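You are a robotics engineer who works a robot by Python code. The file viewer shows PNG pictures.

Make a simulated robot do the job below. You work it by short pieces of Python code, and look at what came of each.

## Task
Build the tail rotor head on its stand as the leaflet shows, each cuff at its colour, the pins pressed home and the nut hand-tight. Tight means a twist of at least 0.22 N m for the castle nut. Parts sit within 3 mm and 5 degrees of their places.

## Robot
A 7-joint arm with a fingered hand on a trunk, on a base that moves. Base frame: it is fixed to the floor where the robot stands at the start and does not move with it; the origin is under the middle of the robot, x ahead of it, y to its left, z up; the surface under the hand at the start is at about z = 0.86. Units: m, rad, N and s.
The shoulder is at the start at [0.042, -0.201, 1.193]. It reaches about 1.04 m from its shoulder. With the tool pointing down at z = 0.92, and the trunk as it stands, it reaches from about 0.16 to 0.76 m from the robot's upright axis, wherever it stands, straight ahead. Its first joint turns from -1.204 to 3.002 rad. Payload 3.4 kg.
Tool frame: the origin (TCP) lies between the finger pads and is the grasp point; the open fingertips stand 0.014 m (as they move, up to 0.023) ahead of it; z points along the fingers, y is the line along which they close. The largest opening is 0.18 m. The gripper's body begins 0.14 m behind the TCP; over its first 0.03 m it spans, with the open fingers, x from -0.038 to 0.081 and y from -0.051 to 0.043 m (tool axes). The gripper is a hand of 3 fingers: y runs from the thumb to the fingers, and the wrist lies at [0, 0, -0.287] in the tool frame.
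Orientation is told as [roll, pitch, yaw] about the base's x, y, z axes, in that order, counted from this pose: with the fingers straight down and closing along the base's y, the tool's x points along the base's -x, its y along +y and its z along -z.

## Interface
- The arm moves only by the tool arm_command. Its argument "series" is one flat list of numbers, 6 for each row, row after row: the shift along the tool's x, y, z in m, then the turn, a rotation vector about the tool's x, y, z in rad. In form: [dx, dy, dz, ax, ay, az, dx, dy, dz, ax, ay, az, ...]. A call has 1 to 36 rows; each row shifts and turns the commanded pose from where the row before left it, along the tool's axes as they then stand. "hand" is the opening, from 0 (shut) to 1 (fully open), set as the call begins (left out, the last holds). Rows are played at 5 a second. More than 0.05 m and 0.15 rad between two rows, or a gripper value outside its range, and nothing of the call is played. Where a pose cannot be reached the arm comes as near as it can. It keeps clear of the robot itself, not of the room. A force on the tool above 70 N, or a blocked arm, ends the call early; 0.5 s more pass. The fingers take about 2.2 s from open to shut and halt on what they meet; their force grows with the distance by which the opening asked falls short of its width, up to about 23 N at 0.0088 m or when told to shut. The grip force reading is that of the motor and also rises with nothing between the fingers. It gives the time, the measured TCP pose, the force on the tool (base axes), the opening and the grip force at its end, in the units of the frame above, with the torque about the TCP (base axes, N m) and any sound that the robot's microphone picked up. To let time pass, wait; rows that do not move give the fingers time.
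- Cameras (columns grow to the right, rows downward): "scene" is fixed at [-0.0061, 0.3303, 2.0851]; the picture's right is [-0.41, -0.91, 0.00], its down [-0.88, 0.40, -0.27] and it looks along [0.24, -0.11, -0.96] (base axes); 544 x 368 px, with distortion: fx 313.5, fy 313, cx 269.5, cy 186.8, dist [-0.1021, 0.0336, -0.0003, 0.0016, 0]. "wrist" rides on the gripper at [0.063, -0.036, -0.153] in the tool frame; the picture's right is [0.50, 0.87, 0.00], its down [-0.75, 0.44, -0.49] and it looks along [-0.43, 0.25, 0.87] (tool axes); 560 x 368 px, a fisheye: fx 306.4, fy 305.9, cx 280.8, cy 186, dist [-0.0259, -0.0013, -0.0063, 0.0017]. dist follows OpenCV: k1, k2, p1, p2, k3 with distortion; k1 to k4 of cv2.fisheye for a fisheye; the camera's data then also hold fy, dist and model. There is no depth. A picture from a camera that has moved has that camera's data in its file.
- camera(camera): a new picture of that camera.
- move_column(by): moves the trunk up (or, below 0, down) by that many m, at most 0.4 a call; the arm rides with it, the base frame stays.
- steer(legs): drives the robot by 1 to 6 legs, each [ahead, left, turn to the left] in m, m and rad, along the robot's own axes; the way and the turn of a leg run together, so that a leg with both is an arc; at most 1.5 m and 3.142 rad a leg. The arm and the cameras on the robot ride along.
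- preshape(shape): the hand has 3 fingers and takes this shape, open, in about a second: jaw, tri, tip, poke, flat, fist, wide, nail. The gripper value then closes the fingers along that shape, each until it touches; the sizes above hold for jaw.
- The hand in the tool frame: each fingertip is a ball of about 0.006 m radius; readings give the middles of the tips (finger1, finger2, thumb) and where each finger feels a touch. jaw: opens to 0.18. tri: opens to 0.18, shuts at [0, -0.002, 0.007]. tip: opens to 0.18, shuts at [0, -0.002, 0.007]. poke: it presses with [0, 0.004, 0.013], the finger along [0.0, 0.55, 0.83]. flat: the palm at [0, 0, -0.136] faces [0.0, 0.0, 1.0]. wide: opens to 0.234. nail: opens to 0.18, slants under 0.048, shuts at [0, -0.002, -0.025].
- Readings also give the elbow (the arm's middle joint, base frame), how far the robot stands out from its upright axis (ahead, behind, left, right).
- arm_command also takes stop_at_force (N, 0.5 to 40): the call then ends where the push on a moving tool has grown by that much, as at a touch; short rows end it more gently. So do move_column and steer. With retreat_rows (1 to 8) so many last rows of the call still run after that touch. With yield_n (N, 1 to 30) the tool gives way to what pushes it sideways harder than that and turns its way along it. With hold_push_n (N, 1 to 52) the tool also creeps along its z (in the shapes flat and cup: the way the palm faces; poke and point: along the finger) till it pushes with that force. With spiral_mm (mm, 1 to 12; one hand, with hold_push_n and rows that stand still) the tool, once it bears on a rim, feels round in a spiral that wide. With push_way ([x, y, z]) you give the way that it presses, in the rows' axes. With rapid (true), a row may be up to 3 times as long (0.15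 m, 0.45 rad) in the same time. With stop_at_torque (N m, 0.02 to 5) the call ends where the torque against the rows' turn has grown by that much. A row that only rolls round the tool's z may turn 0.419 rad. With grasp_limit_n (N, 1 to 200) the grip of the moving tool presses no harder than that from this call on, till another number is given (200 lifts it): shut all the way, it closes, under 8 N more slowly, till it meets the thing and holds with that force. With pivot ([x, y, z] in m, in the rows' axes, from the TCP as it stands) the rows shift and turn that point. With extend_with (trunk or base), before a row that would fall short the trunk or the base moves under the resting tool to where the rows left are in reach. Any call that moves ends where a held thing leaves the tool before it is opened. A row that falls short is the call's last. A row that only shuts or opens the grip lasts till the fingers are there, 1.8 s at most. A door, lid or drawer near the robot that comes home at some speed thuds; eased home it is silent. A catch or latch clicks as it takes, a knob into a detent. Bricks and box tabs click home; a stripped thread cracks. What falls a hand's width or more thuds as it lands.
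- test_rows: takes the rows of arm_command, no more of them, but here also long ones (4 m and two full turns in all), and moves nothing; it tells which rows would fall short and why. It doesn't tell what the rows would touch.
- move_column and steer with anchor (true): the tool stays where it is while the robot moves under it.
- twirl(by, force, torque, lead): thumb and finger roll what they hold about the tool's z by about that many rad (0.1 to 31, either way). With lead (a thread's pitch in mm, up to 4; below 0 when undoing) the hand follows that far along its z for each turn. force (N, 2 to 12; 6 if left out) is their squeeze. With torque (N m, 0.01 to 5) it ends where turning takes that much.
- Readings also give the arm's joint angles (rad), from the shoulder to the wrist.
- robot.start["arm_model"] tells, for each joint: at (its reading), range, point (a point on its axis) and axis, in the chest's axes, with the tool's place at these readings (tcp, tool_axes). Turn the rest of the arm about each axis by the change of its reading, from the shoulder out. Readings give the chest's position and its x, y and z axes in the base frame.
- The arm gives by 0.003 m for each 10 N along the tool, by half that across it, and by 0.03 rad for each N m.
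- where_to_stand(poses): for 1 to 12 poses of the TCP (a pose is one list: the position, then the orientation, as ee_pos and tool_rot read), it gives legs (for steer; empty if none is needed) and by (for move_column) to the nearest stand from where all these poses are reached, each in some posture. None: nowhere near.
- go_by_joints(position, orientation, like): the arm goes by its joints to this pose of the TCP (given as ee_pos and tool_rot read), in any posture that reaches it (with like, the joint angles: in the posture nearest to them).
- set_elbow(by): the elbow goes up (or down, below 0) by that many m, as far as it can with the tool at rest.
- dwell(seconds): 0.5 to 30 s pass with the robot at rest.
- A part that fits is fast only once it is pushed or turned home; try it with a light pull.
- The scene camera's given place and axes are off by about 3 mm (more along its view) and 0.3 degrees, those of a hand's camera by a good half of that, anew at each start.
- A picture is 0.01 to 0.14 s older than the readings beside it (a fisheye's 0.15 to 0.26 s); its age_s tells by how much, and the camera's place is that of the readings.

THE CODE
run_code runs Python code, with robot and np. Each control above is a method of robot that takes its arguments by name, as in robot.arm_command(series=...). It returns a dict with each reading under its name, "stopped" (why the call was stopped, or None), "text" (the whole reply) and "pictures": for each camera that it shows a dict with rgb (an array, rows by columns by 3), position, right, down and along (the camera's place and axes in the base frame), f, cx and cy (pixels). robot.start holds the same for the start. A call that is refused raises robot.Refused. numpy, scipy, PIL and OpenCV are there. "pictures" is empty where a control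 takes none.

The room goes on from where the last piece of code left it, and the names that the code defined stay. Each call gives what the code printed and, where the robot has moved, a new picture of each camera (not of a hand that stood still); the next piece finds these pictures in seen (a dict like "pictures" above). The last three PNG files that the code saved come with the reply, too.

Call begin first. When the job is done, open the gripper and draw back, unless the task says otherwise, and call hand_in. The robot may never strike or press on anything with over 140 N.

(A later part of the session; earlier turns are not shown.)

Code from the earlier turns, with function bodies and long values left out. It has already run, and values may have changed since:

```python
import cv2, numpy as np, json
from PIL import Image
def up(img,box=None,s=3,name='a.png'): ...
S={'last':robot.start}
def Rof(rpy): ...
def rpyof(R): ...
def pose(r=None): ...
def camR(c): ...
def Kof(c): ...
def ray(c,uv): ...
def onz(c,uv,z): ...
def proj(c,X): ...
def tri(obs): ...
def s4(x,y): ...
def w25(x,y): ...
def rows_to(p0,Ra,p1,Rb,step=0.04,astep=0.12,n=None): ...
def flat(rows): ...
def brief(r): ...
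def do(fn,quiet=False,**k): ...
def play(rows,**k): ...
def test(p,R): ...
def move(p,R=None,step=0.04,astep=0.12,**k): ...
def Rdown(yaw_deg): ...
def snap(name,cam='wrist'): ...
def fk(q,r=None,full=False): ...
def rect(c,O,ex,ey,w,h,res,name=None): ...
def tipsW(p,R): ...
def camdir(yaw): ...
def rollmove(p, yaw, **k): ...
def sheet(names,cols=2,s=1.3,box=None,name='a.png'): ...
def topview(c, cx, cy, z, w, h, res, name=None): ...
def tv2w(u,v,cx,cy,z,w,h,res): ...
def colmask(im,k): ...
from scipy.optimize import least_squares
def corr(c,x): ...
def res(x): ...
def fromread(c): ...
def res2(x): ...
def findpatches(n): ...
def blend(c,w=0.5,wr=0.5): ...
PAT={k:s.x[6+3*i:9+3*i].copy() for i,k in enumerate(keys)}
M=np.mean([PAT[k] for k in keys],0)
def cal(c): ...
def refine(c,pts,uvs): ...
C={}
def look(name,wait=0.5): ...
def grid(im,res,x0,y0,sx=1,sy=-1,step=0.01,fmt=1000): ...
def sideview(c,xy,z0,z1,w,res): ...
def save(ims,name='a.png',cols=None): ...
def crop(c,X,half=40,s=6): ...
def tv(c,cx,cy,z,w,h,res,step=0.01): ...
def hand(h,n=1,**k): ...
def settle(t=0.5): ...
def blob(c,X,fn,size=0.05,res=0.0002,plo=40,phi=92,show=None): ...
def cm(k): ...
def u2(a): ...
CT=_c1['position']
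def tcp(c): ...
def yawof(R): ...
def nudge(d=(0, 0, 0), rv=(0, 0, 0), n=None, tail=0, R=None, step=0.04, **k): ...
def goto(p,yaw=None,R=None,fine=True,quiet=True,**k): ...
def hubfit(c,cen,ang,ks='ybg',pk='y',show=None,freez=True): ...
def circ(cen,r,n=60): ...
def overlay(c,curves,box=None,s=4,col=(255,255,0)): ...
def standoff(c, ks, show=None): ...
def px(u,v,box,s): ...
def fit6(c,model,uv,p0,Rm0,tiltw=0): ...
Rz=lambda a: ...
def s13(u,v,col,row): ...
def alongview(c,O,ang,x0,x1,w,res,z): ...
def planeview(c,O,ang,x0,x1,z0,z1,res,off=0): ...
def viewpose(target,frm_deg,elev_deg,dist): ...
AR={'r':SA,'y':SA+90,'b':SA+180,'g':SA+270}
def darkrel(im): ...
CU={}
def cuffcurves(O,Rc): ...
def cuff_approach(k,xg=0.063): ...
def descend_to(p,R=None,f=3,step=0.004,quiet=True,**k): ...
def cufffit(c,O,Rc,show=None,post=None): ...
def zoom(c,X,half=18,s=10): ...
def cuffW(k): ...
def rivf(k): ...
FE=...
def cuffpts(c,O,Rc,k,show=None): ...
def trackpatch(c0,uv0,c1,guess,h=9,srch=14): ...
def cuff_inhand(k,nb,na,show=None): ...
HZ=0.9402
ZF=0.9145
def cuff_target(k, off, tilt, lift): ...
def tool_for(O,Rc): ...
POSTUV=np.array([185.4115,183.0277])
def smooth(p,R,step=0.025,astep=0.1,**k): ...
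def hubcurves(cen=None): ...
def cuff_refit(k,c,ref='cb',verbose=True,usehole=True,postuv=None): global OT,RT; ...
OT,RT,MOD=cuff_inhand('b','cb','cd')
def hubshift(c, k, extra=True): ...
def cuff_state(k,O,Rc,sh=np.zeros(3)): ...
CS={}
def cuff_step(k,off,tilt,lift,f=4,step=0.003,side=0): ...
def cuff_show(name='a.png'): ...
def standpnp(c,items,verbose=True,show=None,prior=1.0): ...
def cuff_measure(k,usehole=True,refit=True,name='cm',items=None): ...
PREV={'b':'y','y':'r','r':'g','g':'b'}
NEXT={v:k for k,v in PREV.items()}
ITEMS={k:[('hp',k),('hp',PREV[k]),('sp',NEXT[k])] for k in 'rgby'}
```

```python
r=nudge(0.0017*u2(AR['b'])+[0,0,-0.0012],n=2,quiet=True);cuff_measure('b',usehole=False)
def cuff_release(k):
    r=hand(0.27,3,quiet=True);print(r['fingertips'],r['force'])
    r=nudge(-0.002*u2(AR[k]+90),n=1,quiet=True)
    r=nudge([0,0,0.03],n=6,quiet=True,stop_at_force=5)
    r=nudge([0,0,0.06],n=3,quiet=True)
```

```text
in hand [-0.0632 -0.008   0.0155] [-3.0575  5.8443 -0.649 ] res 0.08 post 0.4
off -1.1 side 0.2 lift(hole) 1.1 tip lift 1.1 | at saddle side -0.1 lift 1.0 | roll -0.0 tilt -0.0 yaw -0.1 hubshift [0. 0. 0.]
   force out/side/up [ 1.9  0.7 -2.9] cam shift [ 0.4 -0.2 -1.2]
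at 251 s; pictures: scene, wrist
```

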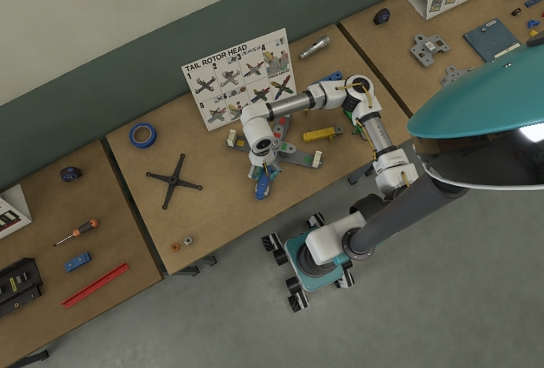

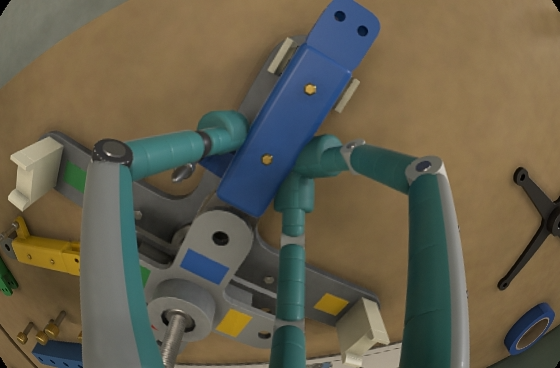

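```python
r=nudge(0.0015*u2(AR['b'])+[0,0,-0.0004],n=2,quiet=True);cuff_measure('b',usehole=False)
cuff_release('b')
def holeview(k,yaw,name,z=1.03):
    R=Rdown(yaw);H=np.r_[M[:2],HZ]+0.068*u2(AR[k]);p=H-R@CT;p[2]=z
    goto(p,R=R,fine=True);return look(name,0)
c=holeview('b',300,'hb')
H=np.r_[M[:2],HZ]+0.068*u2(AR['b'])
print(c['position'],H)
save([zoom(c,H,20,16)],'a.png')
```

```text
in hand [-0.0634 -0.008   0.0151] [-3.0559  6.0008 -0.6361] res 0.07 post 0.4
off -0.9 side -0.1 lift(hole) 1.5 tip lift 1.5 | at saddle side -0.2 lift 1.1 | roll 0.0 tilt -0.2 yaw -0.1 hubshift [0. 0. 0.]
   force out/side/up [-1.   0.5 -0.8] cam shift [ 0.9 -0.1 -1. ]
[[0.0266, 0.016, 0.0072], [-0.0254, 0.0149, 0.0067], [0.0004, -0.0304, 0.0066]] [0.5, 0.2, -0.5]
[0.3811 0.1556 1.182 ] [0.3811 0.1569 0.9402]
at 260 s; pictures: scene, wrist, a.png
```

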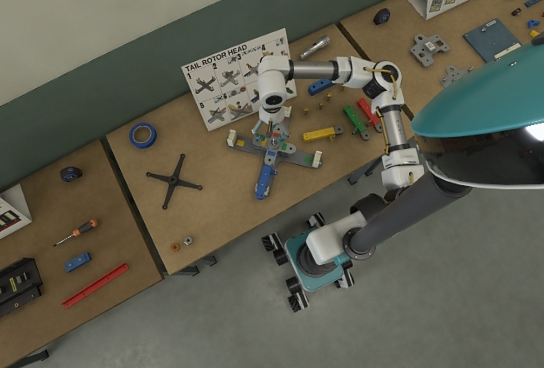

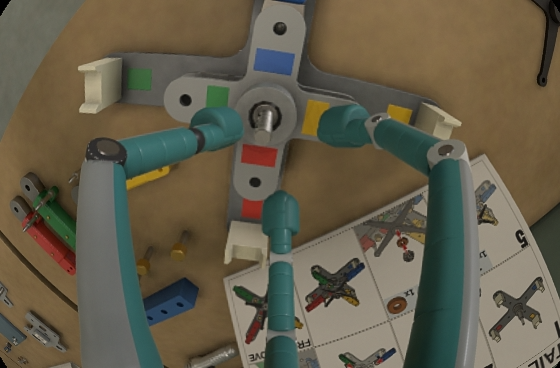

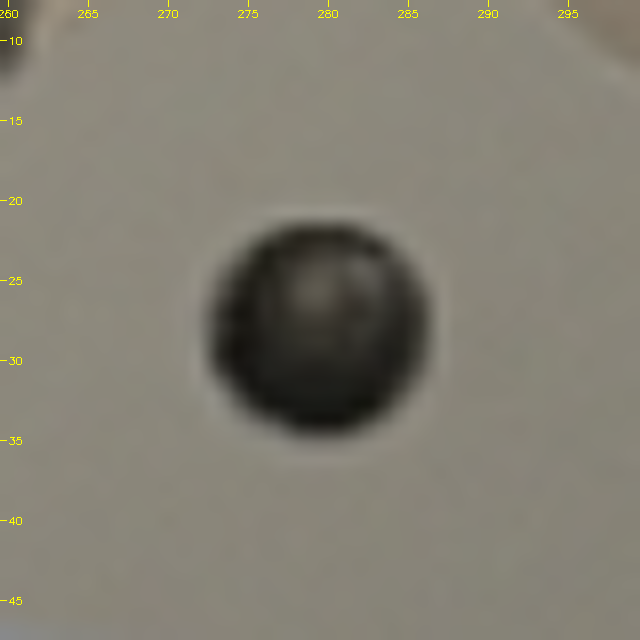

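```python
def cuff_pick(k,xg=0.068):
    global OT,RT,MOD,POSTUV
    g,c=cuff_approach(k,xg)
    O,Rc=cuffW(k)
    uv=cuffpts(c,O,Rc,k)[:3];mod=np.array([f[0] for f in FE[:3]])
    s=least_squares(lambda x:(proj(c,np.r_[x[:2],0.86]+mod@Rz(x[2]).T)-uv).ravel(),np.r_[O[:2],CU[k][1]],x_scale=[.001,.001,1])
    print('seen',s.x,'was',CU[k],s.fun.round(1))
    CU[k]=(np.r_[s.x[:2],0.8764],s.x[2]);O,a=CU[k];g=np.r_[O[:2],0]+Rz(a)@np.array([xg,-0.0065,0])
    r=descend_to([g[0],g[1],0.883],Rdown(a+180))
    if r['stopped']: raise RuntimeError('touch')
    c=look('cb');print(tcp(c)[0]-g)
    r=hand(0,3,quiet=True);print(r['fingertips'],r['grip_width']);look('cc')
    r=nudge([0,0,0.012],n=4,quiet=True);r=settle(1);brief(r);c=look('cd',0)
    OT,RT,MOD=cuff_inhand(k,'cb','cd')
    O,Rc=cuffW(k);POSTUV=proj(C['cb'],O+Rc@MOD[-1])
    O2,R2=cuff_refit(k,c)
    Image.fromarray(overlay(c,cuffcurves(O2,R2),(100,0,420,368),3)).save('a.png')
p,R=pose()
goto([0.38,0.0,1.06],240,fine=False)
goto([0.40,-0.25,1.03],187,fine=False)
cuff_pick('r')
```

```text
seen [ 0.3441 -0.3469  5.8304] was (array([ 0.3442, -0.3474,  0.8761]), np.float64(5.78793161421347)) [-0.   0.1  0.   0.  -0.  -0.1]
[ 0.0003 -0.0007  0.8833]
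[[0.0181, 0.0131, 0.0084], [-0.0248, 0.0138, 0.0088], [-0.0007, -0.0286, 0.0076]] 0.0392
t 280.9 pos [0.411, -0.3469, 0.895] rot [-0.003, -0.004, -3.037] F [0.2, 0.6, -3.5] T [-0.06, -0.03, 0.0] w 0.0363 gf 23.1 stop None
   | mean force: [-0.23, -0.13, -3.48]
   | touch: [[0.0025, 0.0045, 0.0061], [-0.0094, 0.0026, 0.0054], [0.0005, -0.0277, 0.0059]]
flat [ 0.344  -0.3473  0.8599  5.8058] [ 0.1 -0.2  0.1 -0.  -0.2 -0.2 -0.2  0.2  0.2  0.1 -0. ]
post [179.4377 189.9872] [165.4377 182.2372] 0.77 res [ 0.1 -0.1 -0.1  0.1 -0.2  0.1  0.2 -0.2  0.3  0.  -0.4  0.1]
pose [ 0.3408 -0.3374  0.8695] roll,pitch,yaw [-1.1477 -2.4084  2.421 ] hole in tool [-0.0692 -0.0169  0.0262]
in hand [-0.0691 -0.0166  0.0261] [-2.2814 -2.8292 -3.6707] res 0.13 post 0.82
at 281 s; pictures: scene, wrist, a.png
```

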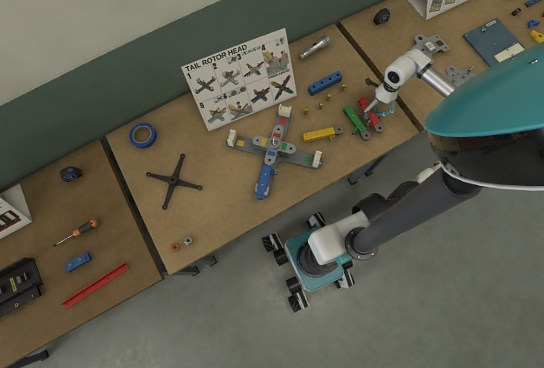

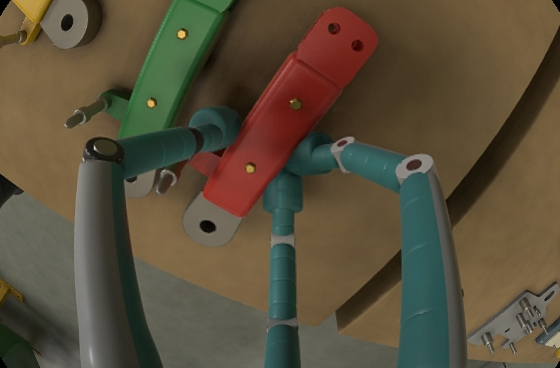

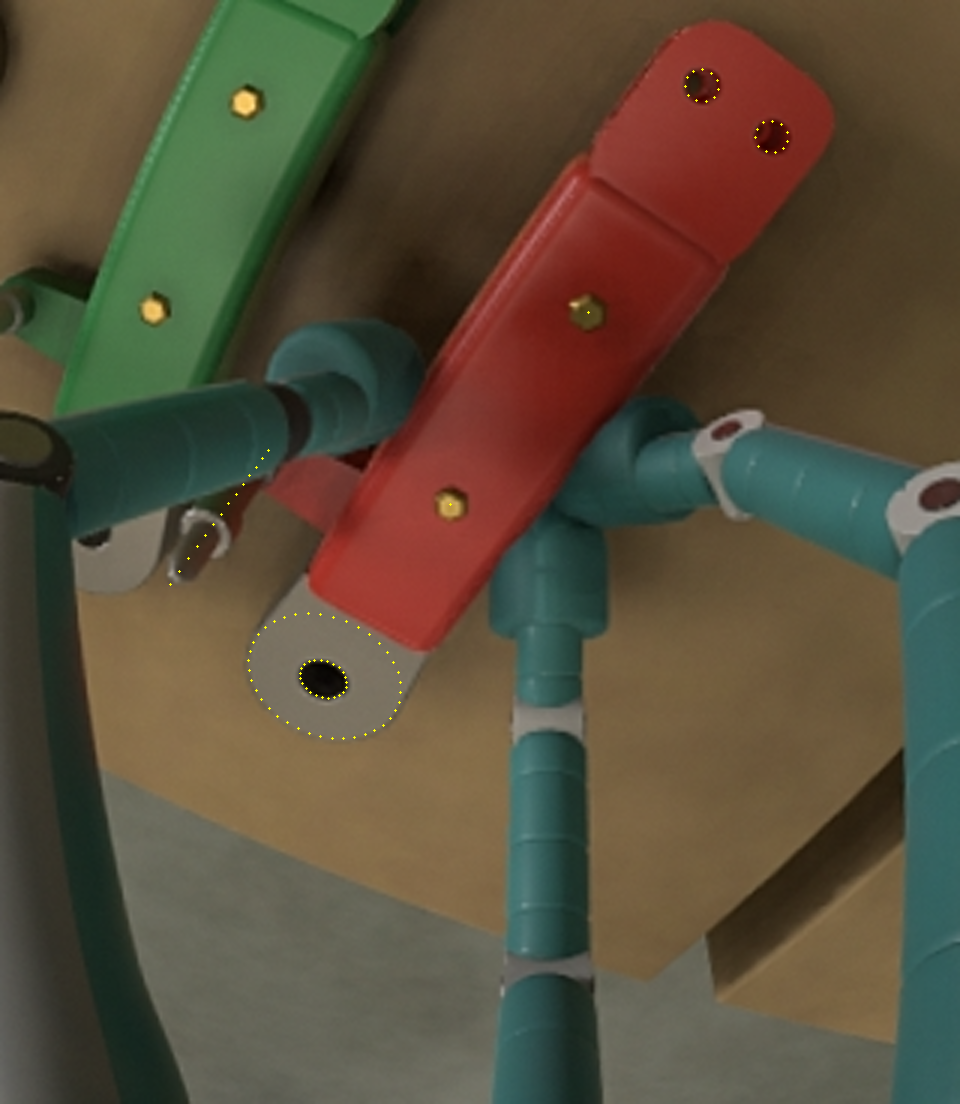

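```python
def cuff_carry(k,via=()):
    p,R=pose();smooth([p[0],p[1],1.03 if k in 'rg' else 1.06],R,step=0.02);c=look('ce');cuff_refit(k,c)
    for v in via: smooth(*v);settle()
    pt,Rt=tool_for(*cuff_target(k,0.045,4.2,0.0018));print(pt,np.degrees(rpyof(Rt)))
    smooth(np.r_[pt[:2],1.03 if k in 'rg' else 1.055],Rt);c=look('ce');cuff_refit(k,c)
    pt,Rt=tool_for(*cuff_target(k,0.045,4.2,0.0018))
    smooth(pt+[0,0,0.028],Rt);settle()
cuff_carry('r')
c=look('cg');sh=[];standpnp(c,ITEMS['r'],show=sh);save([s[:130,:130] for s in sh],'b.png')
cuff_measure('r');cuff_show()
```

```text
in hand [-0.069  -0.0163  0.0257] [-2.1308 -2.6377 -3.7214] res 0.14 post 0.84
[ 0.5671 -0.0109  0.9448] [ -2.0199   1.6988 144.6486]
in hand [-0.0685 -0.0169  0.0265] [-1.7276 -3.6984 -3.9866] res 0.53 post 0.82
    hp r [ 0.7 -0.3] 518
    hp g [ 0.6 -0.1] 509
    sp y [6.3 8.2] 276
   cam shift [-6.8  6.9 -8.6] res [-1.  -0.6  0.2  0.6  1.3  0.3]
in hand [-0.0685 -0.0172  0.0265] [-1.4005 -3.784  -4.1777] res 0.84 post 0.84
off 35.9 side -0.3 lift(hole) 24.3 tip lift 22.9 | at saddle side -0.8 lift 29.9 | roll -0.4 tilt 4.3 yaw -0.3 hubshift [0. 0. 0.]
   force out/side/up [-0.4  0.2 -3.8] cam shift [-6.8  6.8 -8.6]
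at 292 s; pictures: scene, wrist, b.png, a.png
```

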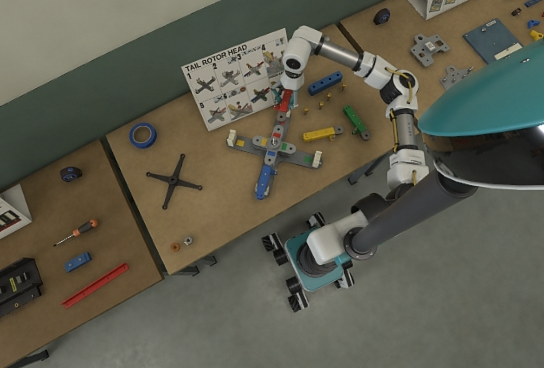

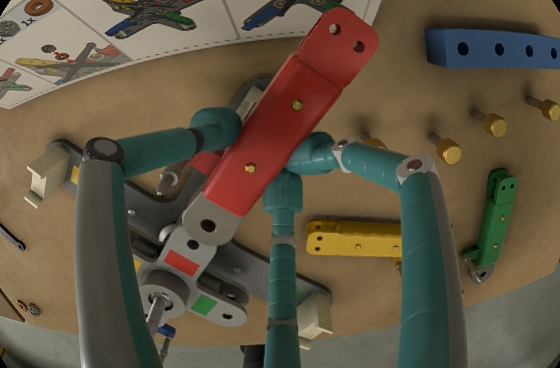

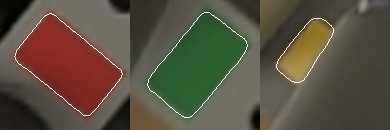

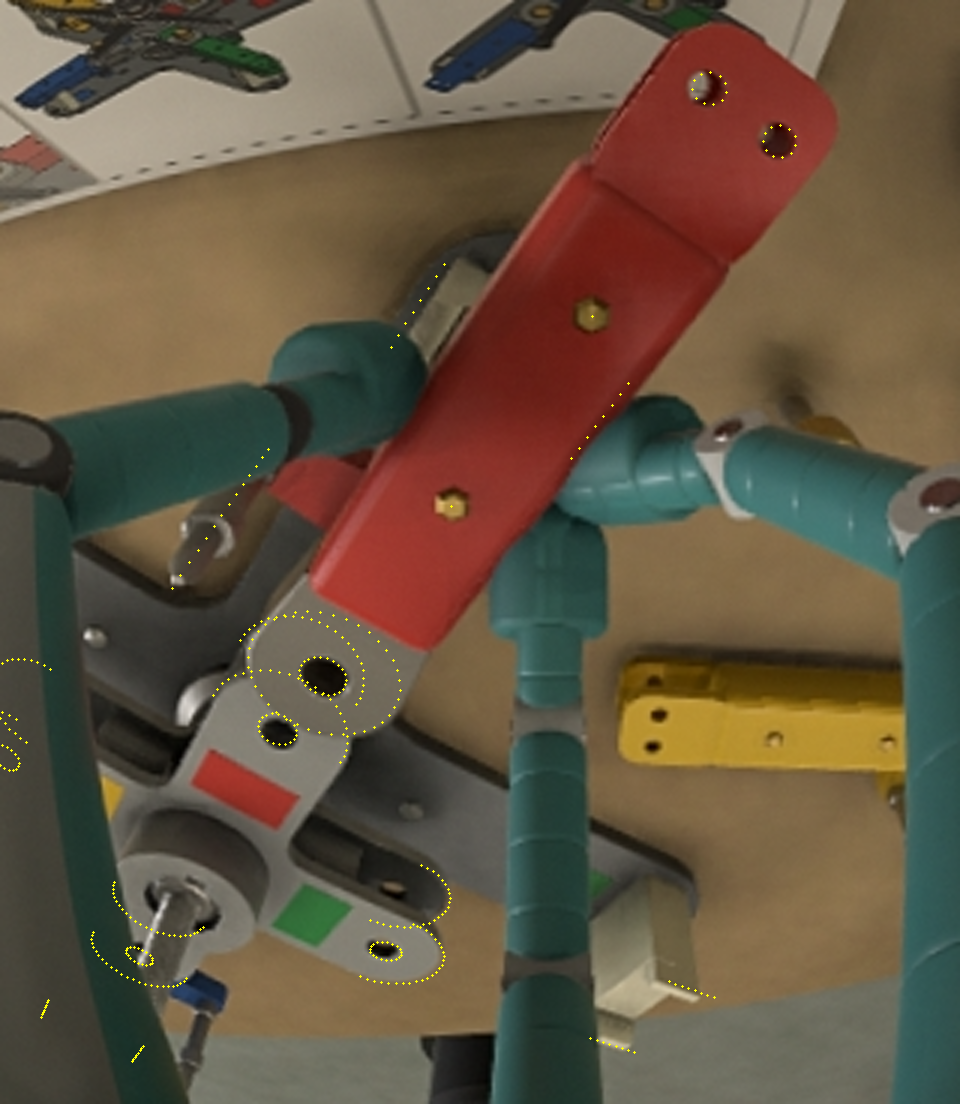

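```python
def standpnp(c,items,verbose=True,show=None,prior=1.0):
    P_=[];U=[];used=[]
    for t,k in items:
        if t=='hp': X=np.r_[M[:2],HZ]+0.041*u2(AR[k]);b=blob(c,X,cm(k),0.04,res=0.0003,plo=30,phi=85,show=show);lim=(497,550)
        if t=='sp': X=PAT[k];b=blob(c,X,cm(k),0.05,res=0.000375,show=show);lim=(660,740)
        if b is None: continue
        ok=lim[0]<b[2]<lim[1] and np.linalg.norm(b[0]-X)<0.003
        if verbose: print('   ',t,k,((b[0]-X)[:2]*1e3).round(1),round(b[2]),ok)
        if ok: P_.append(X);U.append(b[1]);used.append(t+k)
    if not P_: print('   no patches');return c
    P_=np.array(P_);U=np.array(U)
    def f(x): return np.r_[(proj(corr(c,x),P_)-U).ravel()/0.2,x[:3]/0.0007/prior,x[3:]/0.0012/prior]
    s=least_squares(f,np.zeros(6),x_scale=0.001);c2=corr(c,s.x)
    print('   used',used,'cam shift',((c2['position']-c['position'])*1e3).round(1),'res',np.abs(s.fun[:-6]*0.2).max().round(1))
    return c2
ITEMS={k:[('hp',j) for j in 'rgby']+[('sp',j) for j in 'rgby'] for k in 'rgby'}
def diffmed(im):
    x=im.astype(float);return np.minimum(np.abs(x-np.median(x.reshape(-1,3),0)).sum(2),45)
def cuffpts(c,O,Rc,k,show=None):
    uv=[]
    for j,(m,size,t) in enumerate(FE):
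        X=O+Rc@np.array(m)
        for it in range(2):
            b=blob(c,X,darkrel if j==0 else diffmed if t=='d' else rivf(k),size,res=size/100,plo=40,phi=95,show=show if it else None);X=b[0]
        uv.append(b[1])
    return uv
sh=[];p,R=tcp(C['cg']);cuffpts(C['cg'],p+R@OT,R@RT,'r',sh);save([s[:99,:99] for s in sh],'b.png')
cuff_measure('r');cuff_measure('r')
```

```text
used ['hpr', 'hpg'] cam shift [-0.3  0.1  0.2] res 0.1
in hand [-0.0686 -0.0168  0.0267] [-1.8176 -3.801  -3.8915] res 0.8 post 0.84
off 45.0 side 1.2 lift(hole) 32.6 tip lift 31.3 | at saddle side 0.9 lift 37.5 | roll -0.0 tilt 4.3 yaw -0.3 hubshift [0. 0. 0.]
   force out/side/up [-0.3 -0.4 -3.6] cam shift [-0.3  0.1  0.2]
   used ['hpr', 'hpg'] cam shift [-0.3  0.1  0.2] res 0.1
in hand [-0.0686 -0.0168  0.0267] [-1.6931 -3.7855 -3.8924] res 0.78 post 0.84
off 45.0 side 1.2 lift(hole) 32.6 tip lift 31.2 | at saddle side 0.9 lift 37.5 | roll 0.1 tilt 4.3 yaw -0.3 hubshift [0. 0. 0.]
   force out/side/up [ 0.2  0.2 -3.8] cam shift [-0.3  0.1  0.2]
at 293 s; pictures: scene, wrist, b.png
```

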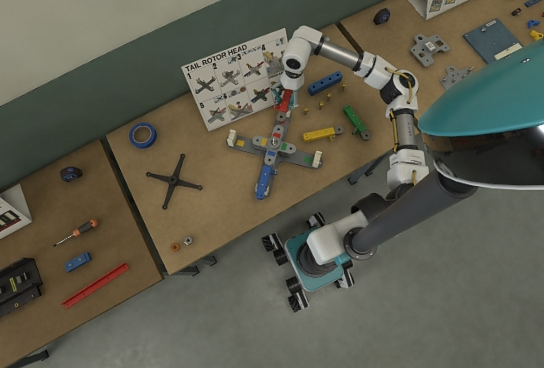

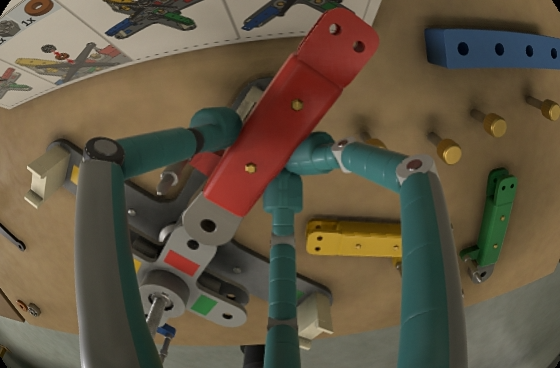

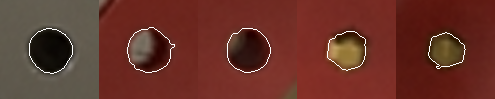

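```python
o_,r_=OT,RT
sh=[];_,_,MOD=cuff_inhand('r','cb','cc',sh);print(np.array(MOD));save([s[:99,:99] for s in sh],'b.png',5)
OT,RT=o_,r_
cuff_measure('r')
cuff_step('r',0.044,4.5,0.0018);cuff_measure('r');cuff_show()
```

```text
flat [ 0.344  -0.3473  0.86    5.7775] [ 0.  -0.2  0.1 -0.  -0.2 -0.1 -0.2  0.2  0.3  0.1 -0. ]
post [179.4403 189.9616] [176.6903 190.4616] 0.96 res [-0.1  0.   0.1 -0.   0.  -0.   0.2  0.1 -0.3 -0.   0.1 -0. ]
pose [ 0.3429 -0.346   0.8604] roll,pitch,yaw [0.2788 0.2495 6.4454] hole in tool [-0.0689 -0.0081  0.0228]
[[-0.0002 -0.0001  0.0164]
 [ 0.146   0.007   0.023 ]
 [ 0.146  -0.0071  0.023 ]
 [ 0.0602 -0.      0.0255]
 [ 0.104   0.0002  0.0255]
 [ 0.0395  0.036   0.048 ]]
   used ['hpr', 'hpg'] cam shift [-0.3  0.1  0.2] res 0.1
in hand [-0.0686 -0.0168  0.0267] [-1.7593 -3.7916 -3.9003] res 0.78 post 0.84
off 44.9 side 1.2 lift(hole) 32.5 tip lift 31.2 | at saddle side 0.9 lift 37.4 | roll 0.0 tilt 4.3 yaw -0.3 hubshift [0. 0. 0.]
   force out/side/up [ 0.2 -0.2 -3.6] cam shift [-0.3  0.1  0.2]
   used ['hpr', 'hpg', 'spy'] cam shift [-0.7  0.1 -0.6] res 0.4
in hand [-0.0685 -0.0168  0.0267] [-1.7662 -3.8913 -3.8775] res 0.79 post 0.83
off 43.9 side -0.5 lift(hole) 2.7 tip lift 1.3 | at saddle side -0.2 lift 7.7 | roll -0.1 tilt 4.3 yaw 0.3 hubshift [0. 0. 0.]
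   force out/side/up [ 0.1  0.2 -3.5] cam shift [-0.7  0.1 -0.6]
at 296 s; pictures: scene, wrist, b.png, a.png
```

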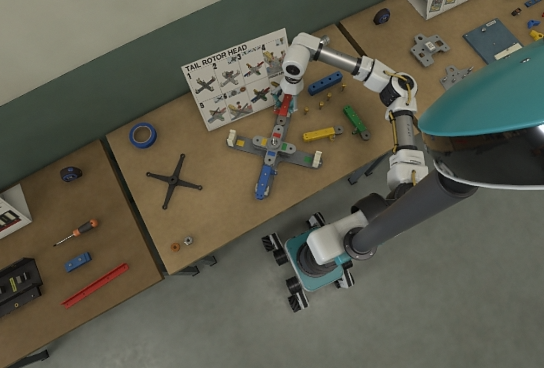

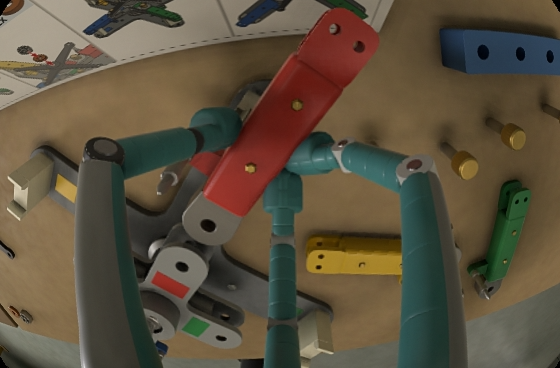

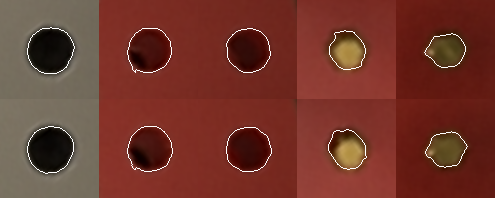

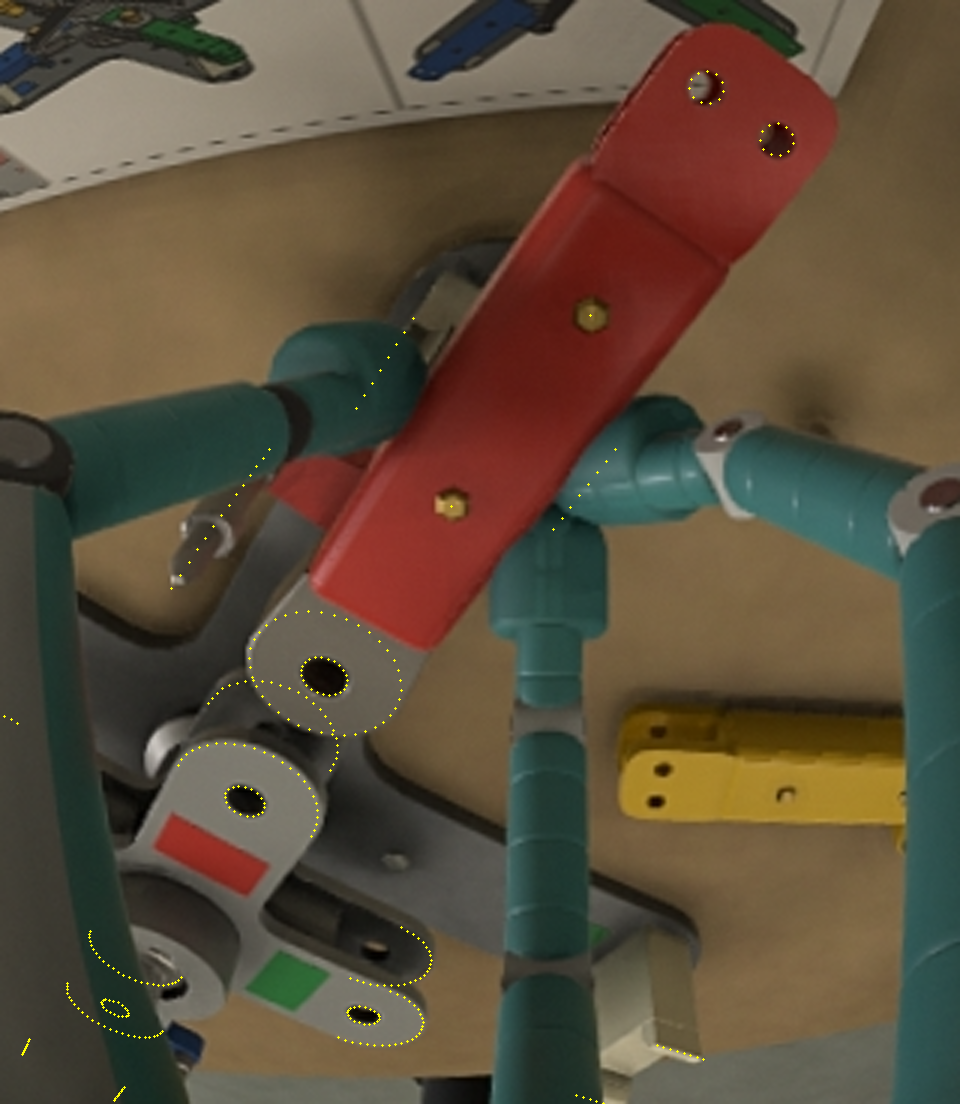

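```python
r=nudge(-0.002*u2(AR['r'])+0.0004*u2(AR['r']+90)+[0,0,0.0006],n=2,quiet=True);cuff_measure('r')
r=nudge(-0.010*u2(AR['r']),n=7,stop_at_force=4,quiet=True);cuff_measure('r');cuff_show()
```

```text
used ['hpr', 'hpg', 'spy'] cam shift [-0.   0.6 -0.2] res 0.3
in hand [-0.0686 -0.0168  0.0267] [-1.8107 -3.8423 -3.9031] res 0.8 post 0.83
off 40.5 side -0.3 lift(hole) 3.0 tip lift 1.7 | at saddle side -0.0 lift 8.3 | roll -0.1 tilt 4.3 yaw 0.2 hubshift [0. 0. 0.]
   force out/side/up [-0.   0.2 -3.6] cam shift [-0.   0.6 -0.2]
   used ['hpr', 'hpg'] cam shift [ 0.5  0.2 -0.3] res 0.0
in hand [-0.0684 -0.0167  0.0276] [-2.1174 -4.439  -4.0264] res 0.73 post 0.82
off 31.9 side -0.5 lift(hole) 3.5 tip lift 2.0 | at saddle side -0.4 lift 10.3 | roll -0.3 tilt 4.9 yaw 0.1 hubshift [0. 0. 0.]
   force out/side/up [-0.1  0.  -3.4] cam shift [ 0.5  0.2 -0.3]
at 300 s; pictures: scene, wrist, a.png
```

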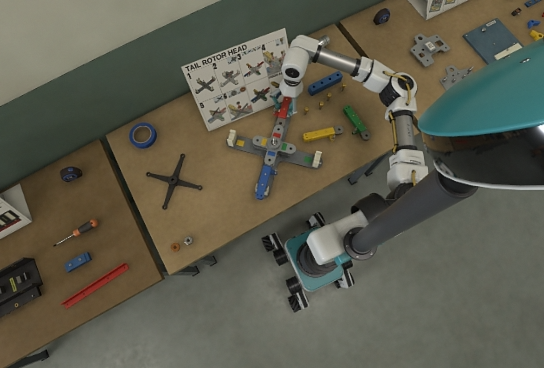

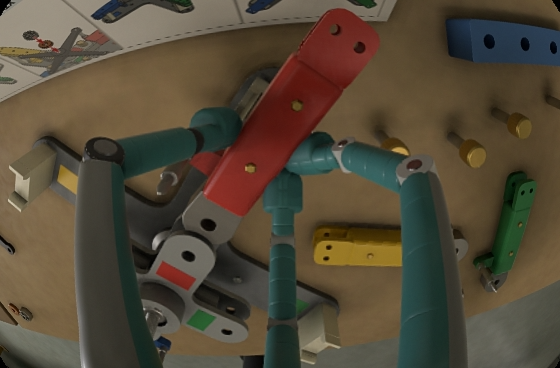

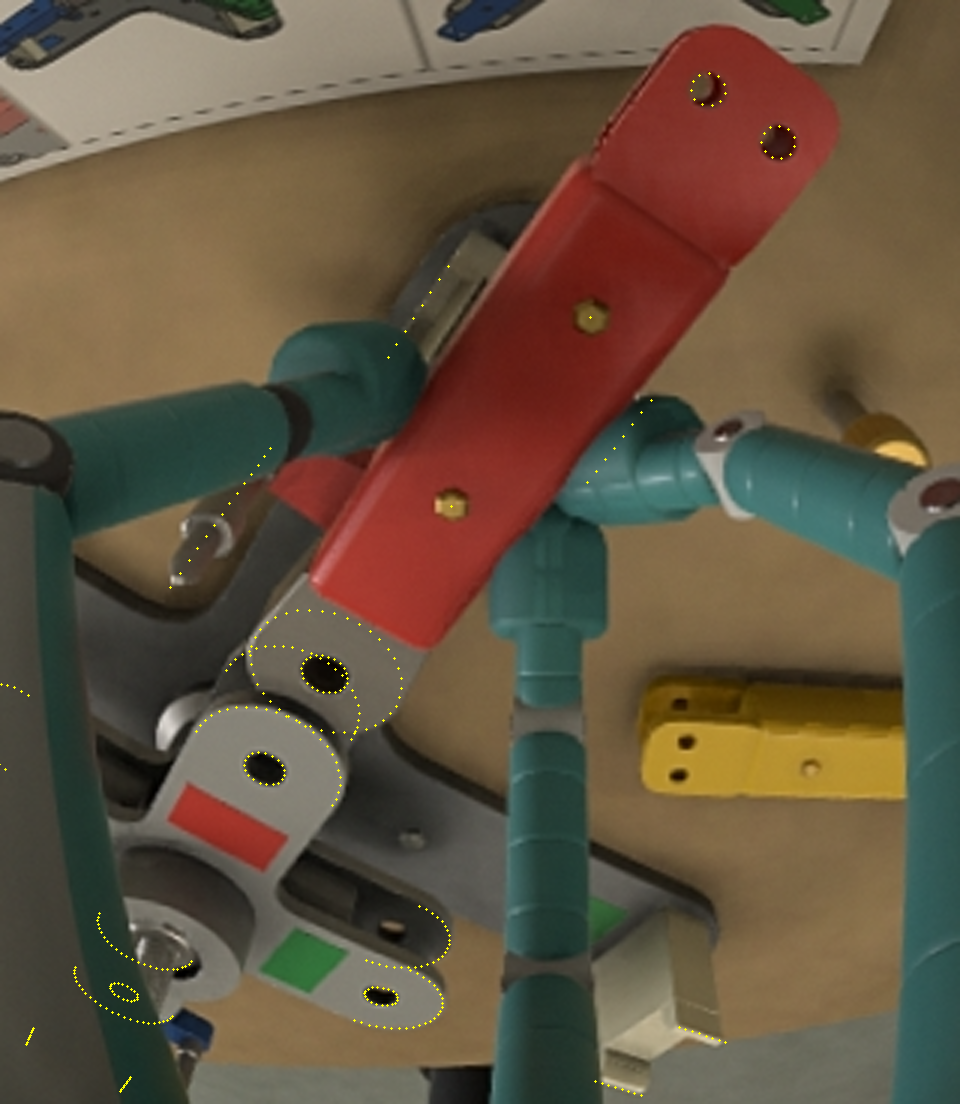

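```python
cuff_step('r',0.019,3.0,0.0015,step=0.002,f=5);cuff_measure('r',usehole=False)
cuff_step('r',0.008,1.2,0.0015,step=0.002,f=5);cuff_measure('r',usehole=False)
cuff_step('r',-0.0005,0.3,0.0013,step=0.0015,f=4);cuff_measure('r',usehole=False);cuff_show()
```

```text
used ['hpr', 'hpg'] cam shift [ 0.5  0.8 -0.1] res 0.1
in hand [-0.0691 -0.0168  0.0258] [-2.1103 -2.7537 -4.1305] res 0.34 post 0.79
off 19.0 side 0.1 lift(hole) 3.3 tip lift 2.9 | at saddle side 0.3 lift 5.7 | roll 0.0 tilt 1.5 yaw 0.1 hubshift [0. 0. 0.]
   force out/side/up [-0.1 -0.1 -3.5] cam shift [ 0.5  0.8 -0.1]
   used ['hpr', 'hpg'] cam shift [0.  0.4 0. ] res 0.1
in hand [-0.0692 -0.0168  0.0251] [-2.1111 -2.2585 -4.0879] res 0.27 post 0.75
off 8.3 side 0.7 lift(hole) 3.4 tip lift 3.2 | at saddle side 0.0 lift 4.2 | roll -0.3 tilt 0.4 yaw -0.4 hubshift [0. 0. 0.]
   force out/side/up [ 0.2 -0.1 -3.9] cam shift [0.  0.4 0. ]
   used ['hpr', 'hpg', 'spg'] cam shift [ 0.3  0.2 -0.1] res 0.2
in hand [-0.0692 -0.0166  0.0245] [-2.1163 -1.701  -3.9047] res 0.29 post 0.73
off -0.1 side -0.9 lift(hole) 3.1 tip lift 3.2 | at saddle side -0.2 lift 2.4 | roll 0.1 tilt -0.4 yaw 0.4 hubshift [0. 0. 0.]
   force out/side/up [ 0.6  0.3 -2.8] cam shift [ 0.3  0.2 -0.1]
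at 307 s; pictures: scene, wrist, a.png
```

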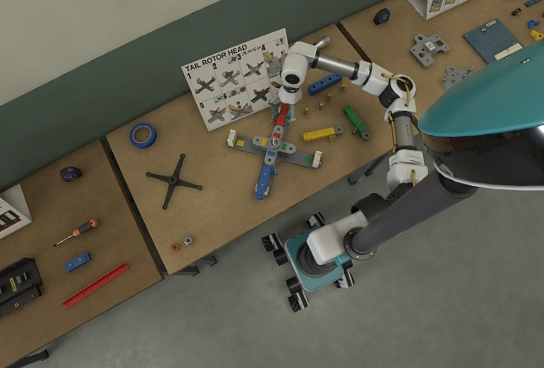

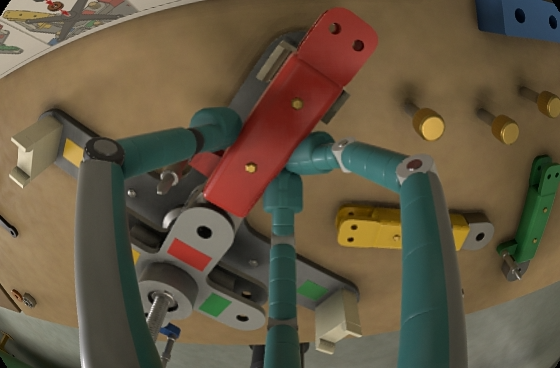

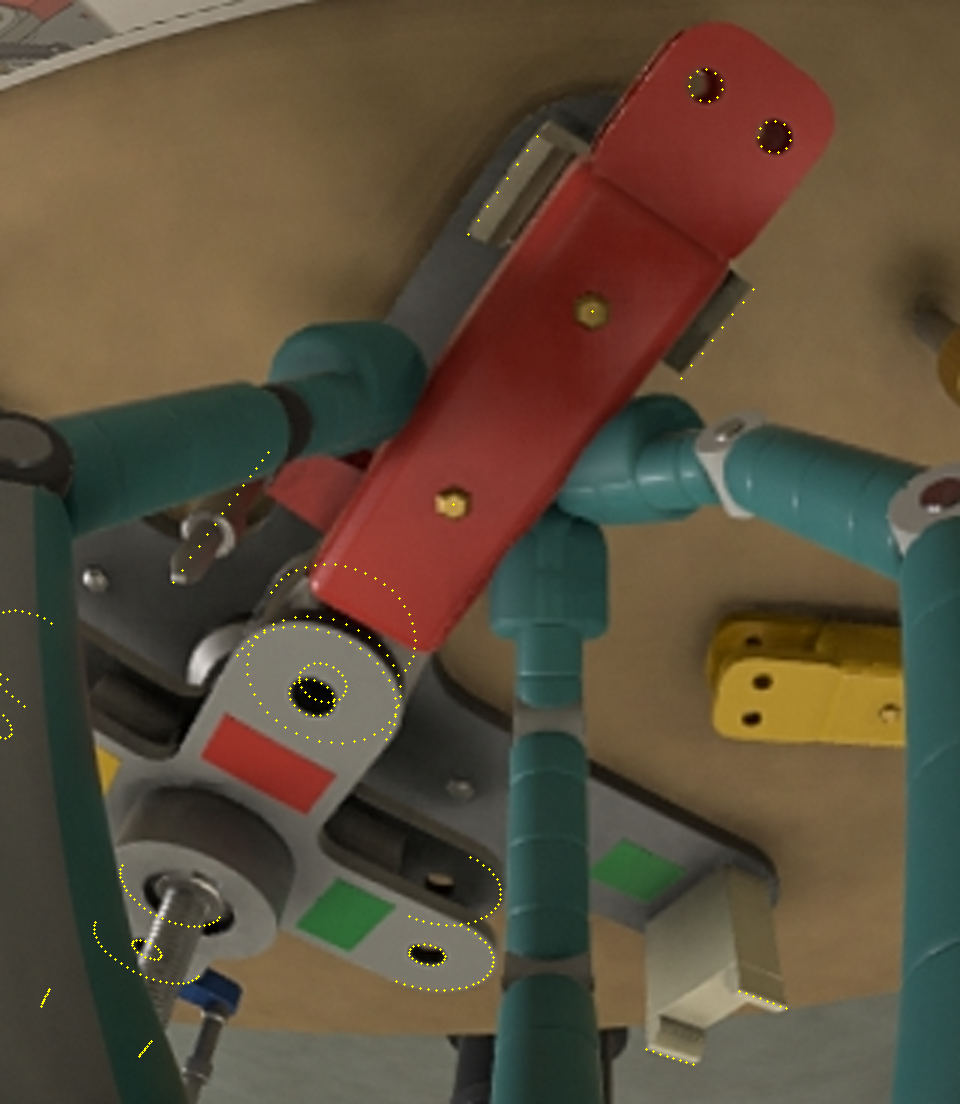

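```python
r=nudge(0.0004*u2(AR['r']+90)+[0,0,-0.001],n=2,quiet=True);cuff_measure('r',usehole=False)
cuff_release('r')
c=holeview('r',140,'hr')
H=np.r_[M[:2],HZ]+0.068*u2(AR['r'])
print(c['position'],H)
def holeimg(c,k):
    H=np.r_[M[:2],HZ]+0.068*u2(AR[k]);im=alongview(c,H,AR[k],-0.012,0.012,0.024,0.00005,HZ)
    return (255*(im/255.)**0.55).astype(np.uint8)
save([holeimg(C['hb'],'b'),holeimg(c,'r')],'a.png')
```

```text
used ['hpr', 'hpg', 'spg'] cam shift [ 0.3  0.2 -0. ] res 0.2
in hand [-0.0693 -0.0165  0.0243] [-2.1194 -1.6455 -3.7687] res 0.36 post 0.73
off -0.1 side -0.6 lift(hole) 3.1 tip lift 3.2 | at saddle side 0.6 lift 2.3 | roll 0.1 tilt -0.4 yaw 0.6 hubshift [0. 0. 0.]
   force out/side/up [-0.3  0.  -0.5] cam shift [ 0.3  0.2 -0. ]
[[0.0244, 0.0157, 0.0066], [-0.0257, 0.0147, 0.0069], [-0.0001, -0.0318, 0.0074]] [-2.6, 4.1, 1.0]
[0.4854 0.0714 1.184 ] [0.4866 0.071  0.9402]
at 317 s; pictures: scene, wrist, a.png
```

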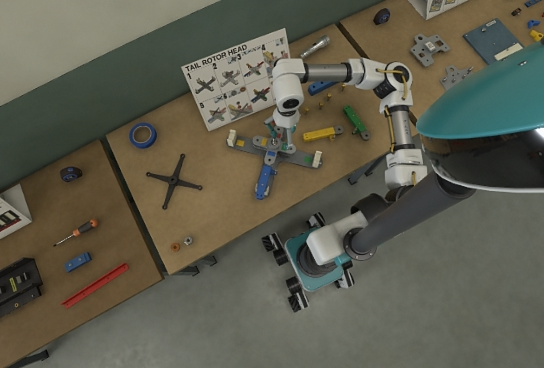

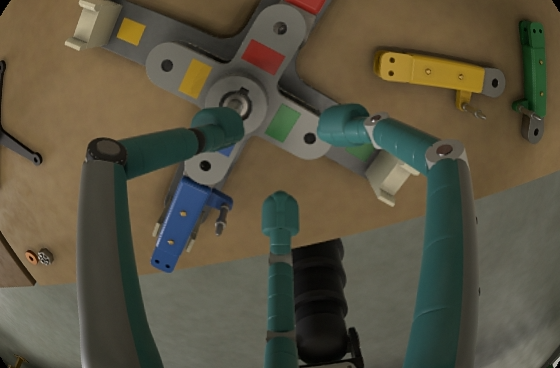

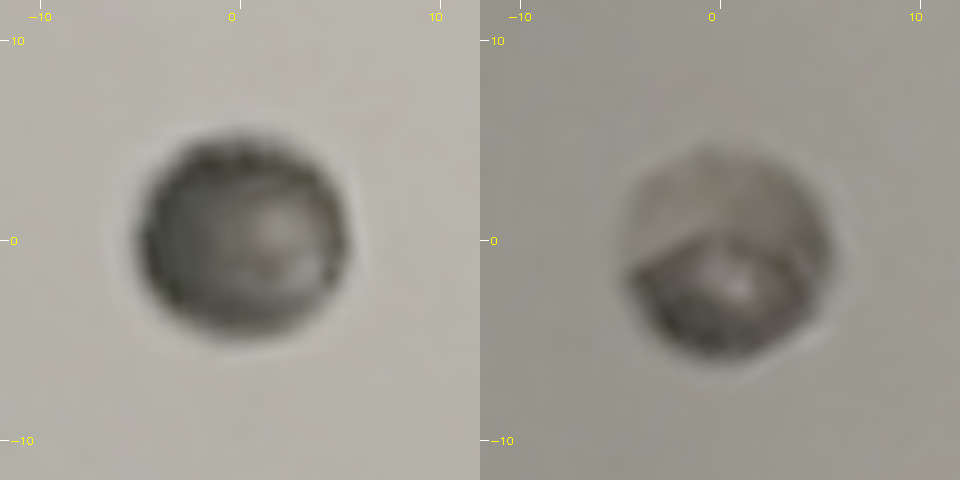

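```python
ZC=ZF+0.0011
def cuff_on_stand(k,c,guess=(0,0,0),show=None,pnp=True):
    if pnp: c=standpnp(c,ITEMS[k],verbose=False)
    H=np.r_[M[:2],ZC]+0.068*u2(AR[k]);Ra=Rz(AR[k])
    def P_(x): return H+Ra@np.array([x[0],x[1],0]),Rz(AR[k]+x[2])
    O,Rc=P_(guess);uv=cuffpts(c,O,Rc,k,show)[1:];mod=np.array([f[0] for f in FE[1:]])
    def f(x): O,Rc=P_(x);return (proj(c,O+mod@Rc.T)-uv).ravel()
    s=least_squares(f,np.array(guess,float),x_scale=[.001,.001,1],loss='soft_l1',f_scale=0.3)
    print('   %s: off %.1f side %.1f yaw %.2f side at saddle %.1f res %s'%(k,s.x[0]*1e3,s.x[1]*1e3,s.x[2],s.x[1]*1e3+111*np.radians(s.x[2]),s.fun.round(1)))
    O,Rc=P_(s.x);CS.update(O=O,Rc=Rc,sh=np.zeros(3),c=c);return s.x
hand(0.55,quiet=True)
yw=AR['r']+120;Ra=Rz(AR['r']);H=np.r_[M[:2],0]+0.068*u2(AR['r'])
pp=H+Ra@np.array([0.045,0.022,0]);goto([pp[0],pp[1],1.03],yw,fine=False)
goto([pp[0],pp[1],0.985],yw);c=look('fx',0)
sh=[];x=cuff_on_stand('r',c,(0,-0.005,2.5),sh);save([s[:99,:99] for s in sh],'b.png')
Image.fromarray(overlay(CS['c'],cuffcurves(CS['O'],CS['Rc'])+hubcurves(),None,2.5)).save('a.png')
```

```text
used ['hpr', 'hpg', 'hpy', 'spy'] cam shift [-0.2  0.8  0. ] res 0.4
   r: off -1.1 side -4.7 yaw 2.61 side at saddle 0.4 res [  0.7   2.3  -4.2 -15.5  -0.    0.4   0.1  -0.4]
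at 324 s; pictures: scene, wrist, b.png, a.png
```

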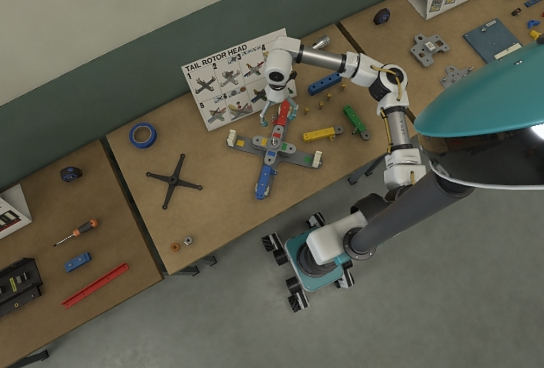

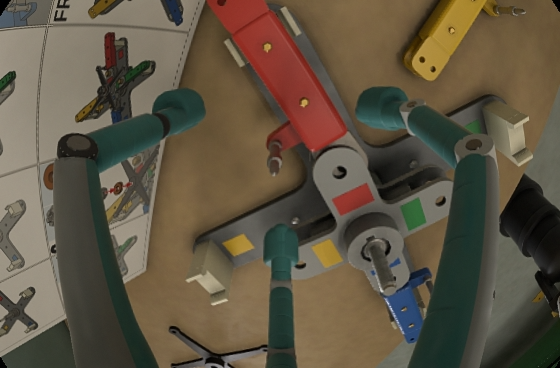

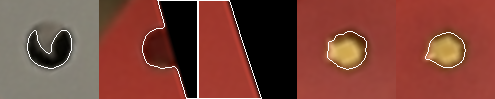

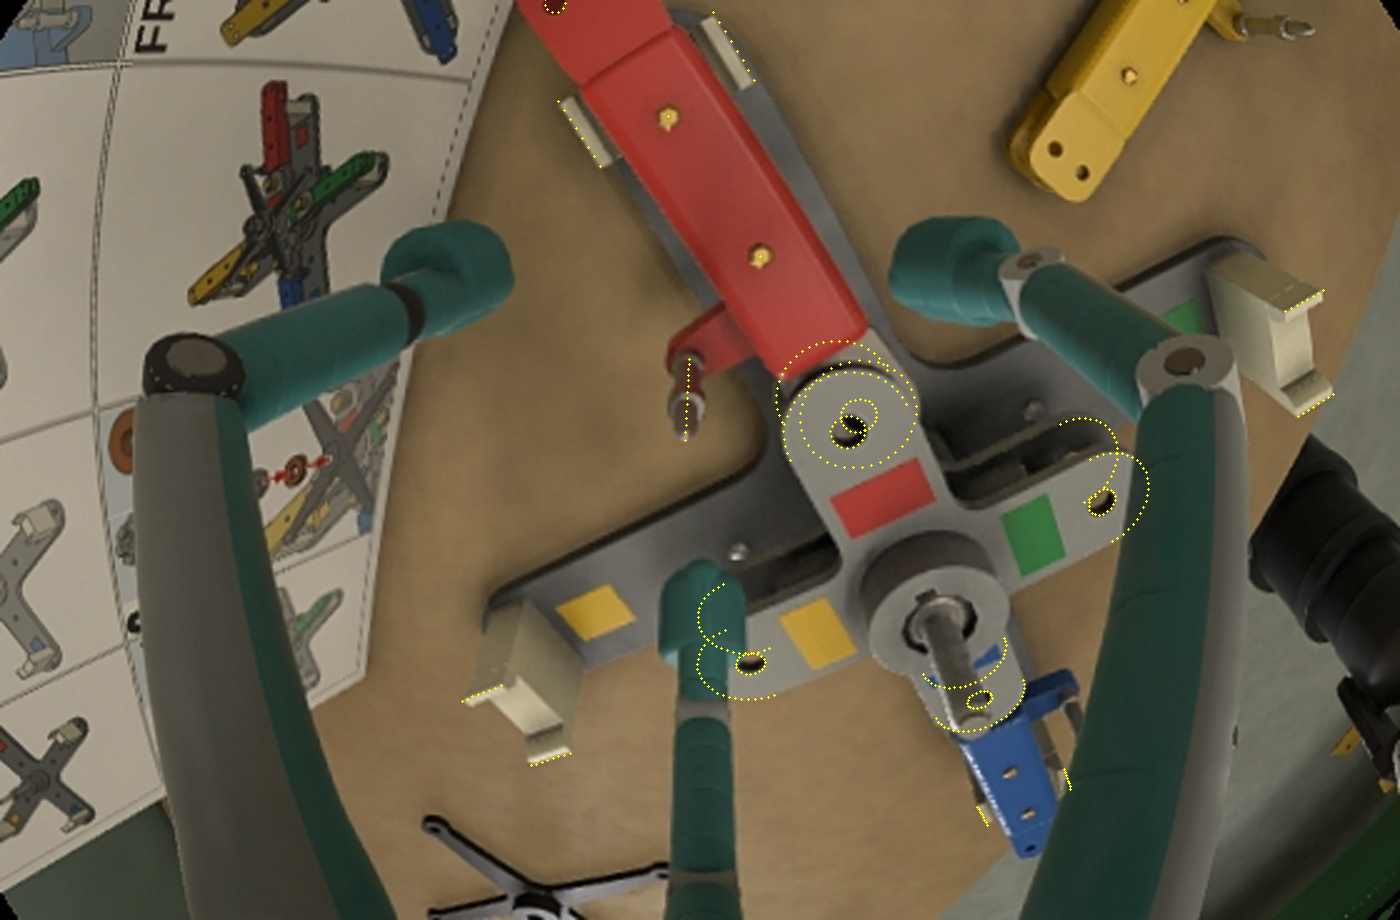

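```python
def cuff_on_stand(k,c,guess=(0,0,0),show=None,pnp=True,use=(1,2,3,4)):
    if pnp: c=standpnp(c,ITEMS[k],verbose=False)
    H=np.r_[M[:2],ZC]+0.068*u2(AR[k]);Ra=Rz(AR[k])
    def P_(x): return H+Ra@np.array([x[0],x[1],0]),Rz(AR[k]+x[2])
    O,Rc=P_(guess);uv=[];mod=[]
    for j in use:
        m,size,t=FE[j];X=O+Rc@np.array(m);q=proj(c,X)
        if not(12<q[0]<548 and 12<q[1]<356): continue
        for it in range(2):
            b=blob(c,X,diffmed if t=='d' else rivf(k),size,res=size/100,plo=40,phi=95,show=show if it else None);X=b[0]
        uv.append(b[1]);mod.append(m)
    mod=np.array(mod)
    def f(x): O,Rc=P_(x);return (proj(c,O+mod@Rc.T)-uv).ravel()
    s=least_squares(f,np.array(guess,float),x_scale=[.001,.001,1],loss='soft_l1',f_scale=0.3)
    print('   %s: off %.1f side %.1f yaw %.2f side at saddle %.1f res %s'%(k,s.x[0]*1e3,s.x[1]*1e3,s.x[2],s.x[1]*1e3+111*np.radians(s.x[2]),s.fun.round(1)))
    O,Rc=P_(s.x);CS.update(O=O,Rc=Rc,sh=np.zeros(3),c=c);return s.x
r=descend_to([pp[0],pp[1],0.936],Rdown(yw))
side=u2(AR['r']+90)
def where(c): p,R=tcp(c);return (Ra.T@(p-H)*1e3).round(1)
c=look('fx');x=cuff_on_stand('r',c,x);print(where(CS['c']))
for d in (0.007,0.0015,0.0015):
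    nudge(d*side,n=max(1,int(d/0.002)),quiet=True);c=look('fx');x=cuff_on_stand('r',c,x);print(where(CS['c']),S['last']['force'])
Image.fromarray(overlay(CS['c'],cuffcurves(CS['O'],CS['Rc'])+hubcurves(),(200,0,460,280),4)).save('a.png')
```

```text
used ['hpr', 'hpy', 'spy'] cam shift [ 0.5  0.5 -0.6] res 0.2
   r: off -0.9 side -5.7 yaw 3.30 side at saddle 0.7 res [ 0.1  0.1 -0.1 -0.1]
[ 44.3  21.9 935.4]
   used ['hpr', 'hpy', 'spy'] cam shift [ 0.1  1.2 -0.2] res 0.3
   r: off -1.0 side -5.7 yaw 3.24 side at saddle 0.6 res [ 0.1  0.2 -0.1 -0.1]
[ 44.3  29.2 936.1] [0.1, -0.1, 0.7]
   used ['hpr', 'hpy', 'spy'] cam shift [-0.4  0.8 -0.3] res 0.3
   r: off -0.8 side -5.4 yaw 3.03 side at saddle 0.4 res [ 0.1  0.3 -0.1 -0.2]
[ 44.6  30.6 936.1] [-0.8, -0.3, 0.5]
   used ['hpr', 'hpy', 'spy'] cam shift [ 0.1  0.6 -1.1] res 0.3
   r: off -0.9 side -5.3 yaw 2.97 side at saddle 0.4 res [ 0.1  0.1 -0.1 -0.1]
[ 44.9  31.2 936.1] [-0.4, -1.3, 0.2]
at 332 s; pictures: scene, wrist, a.png
```

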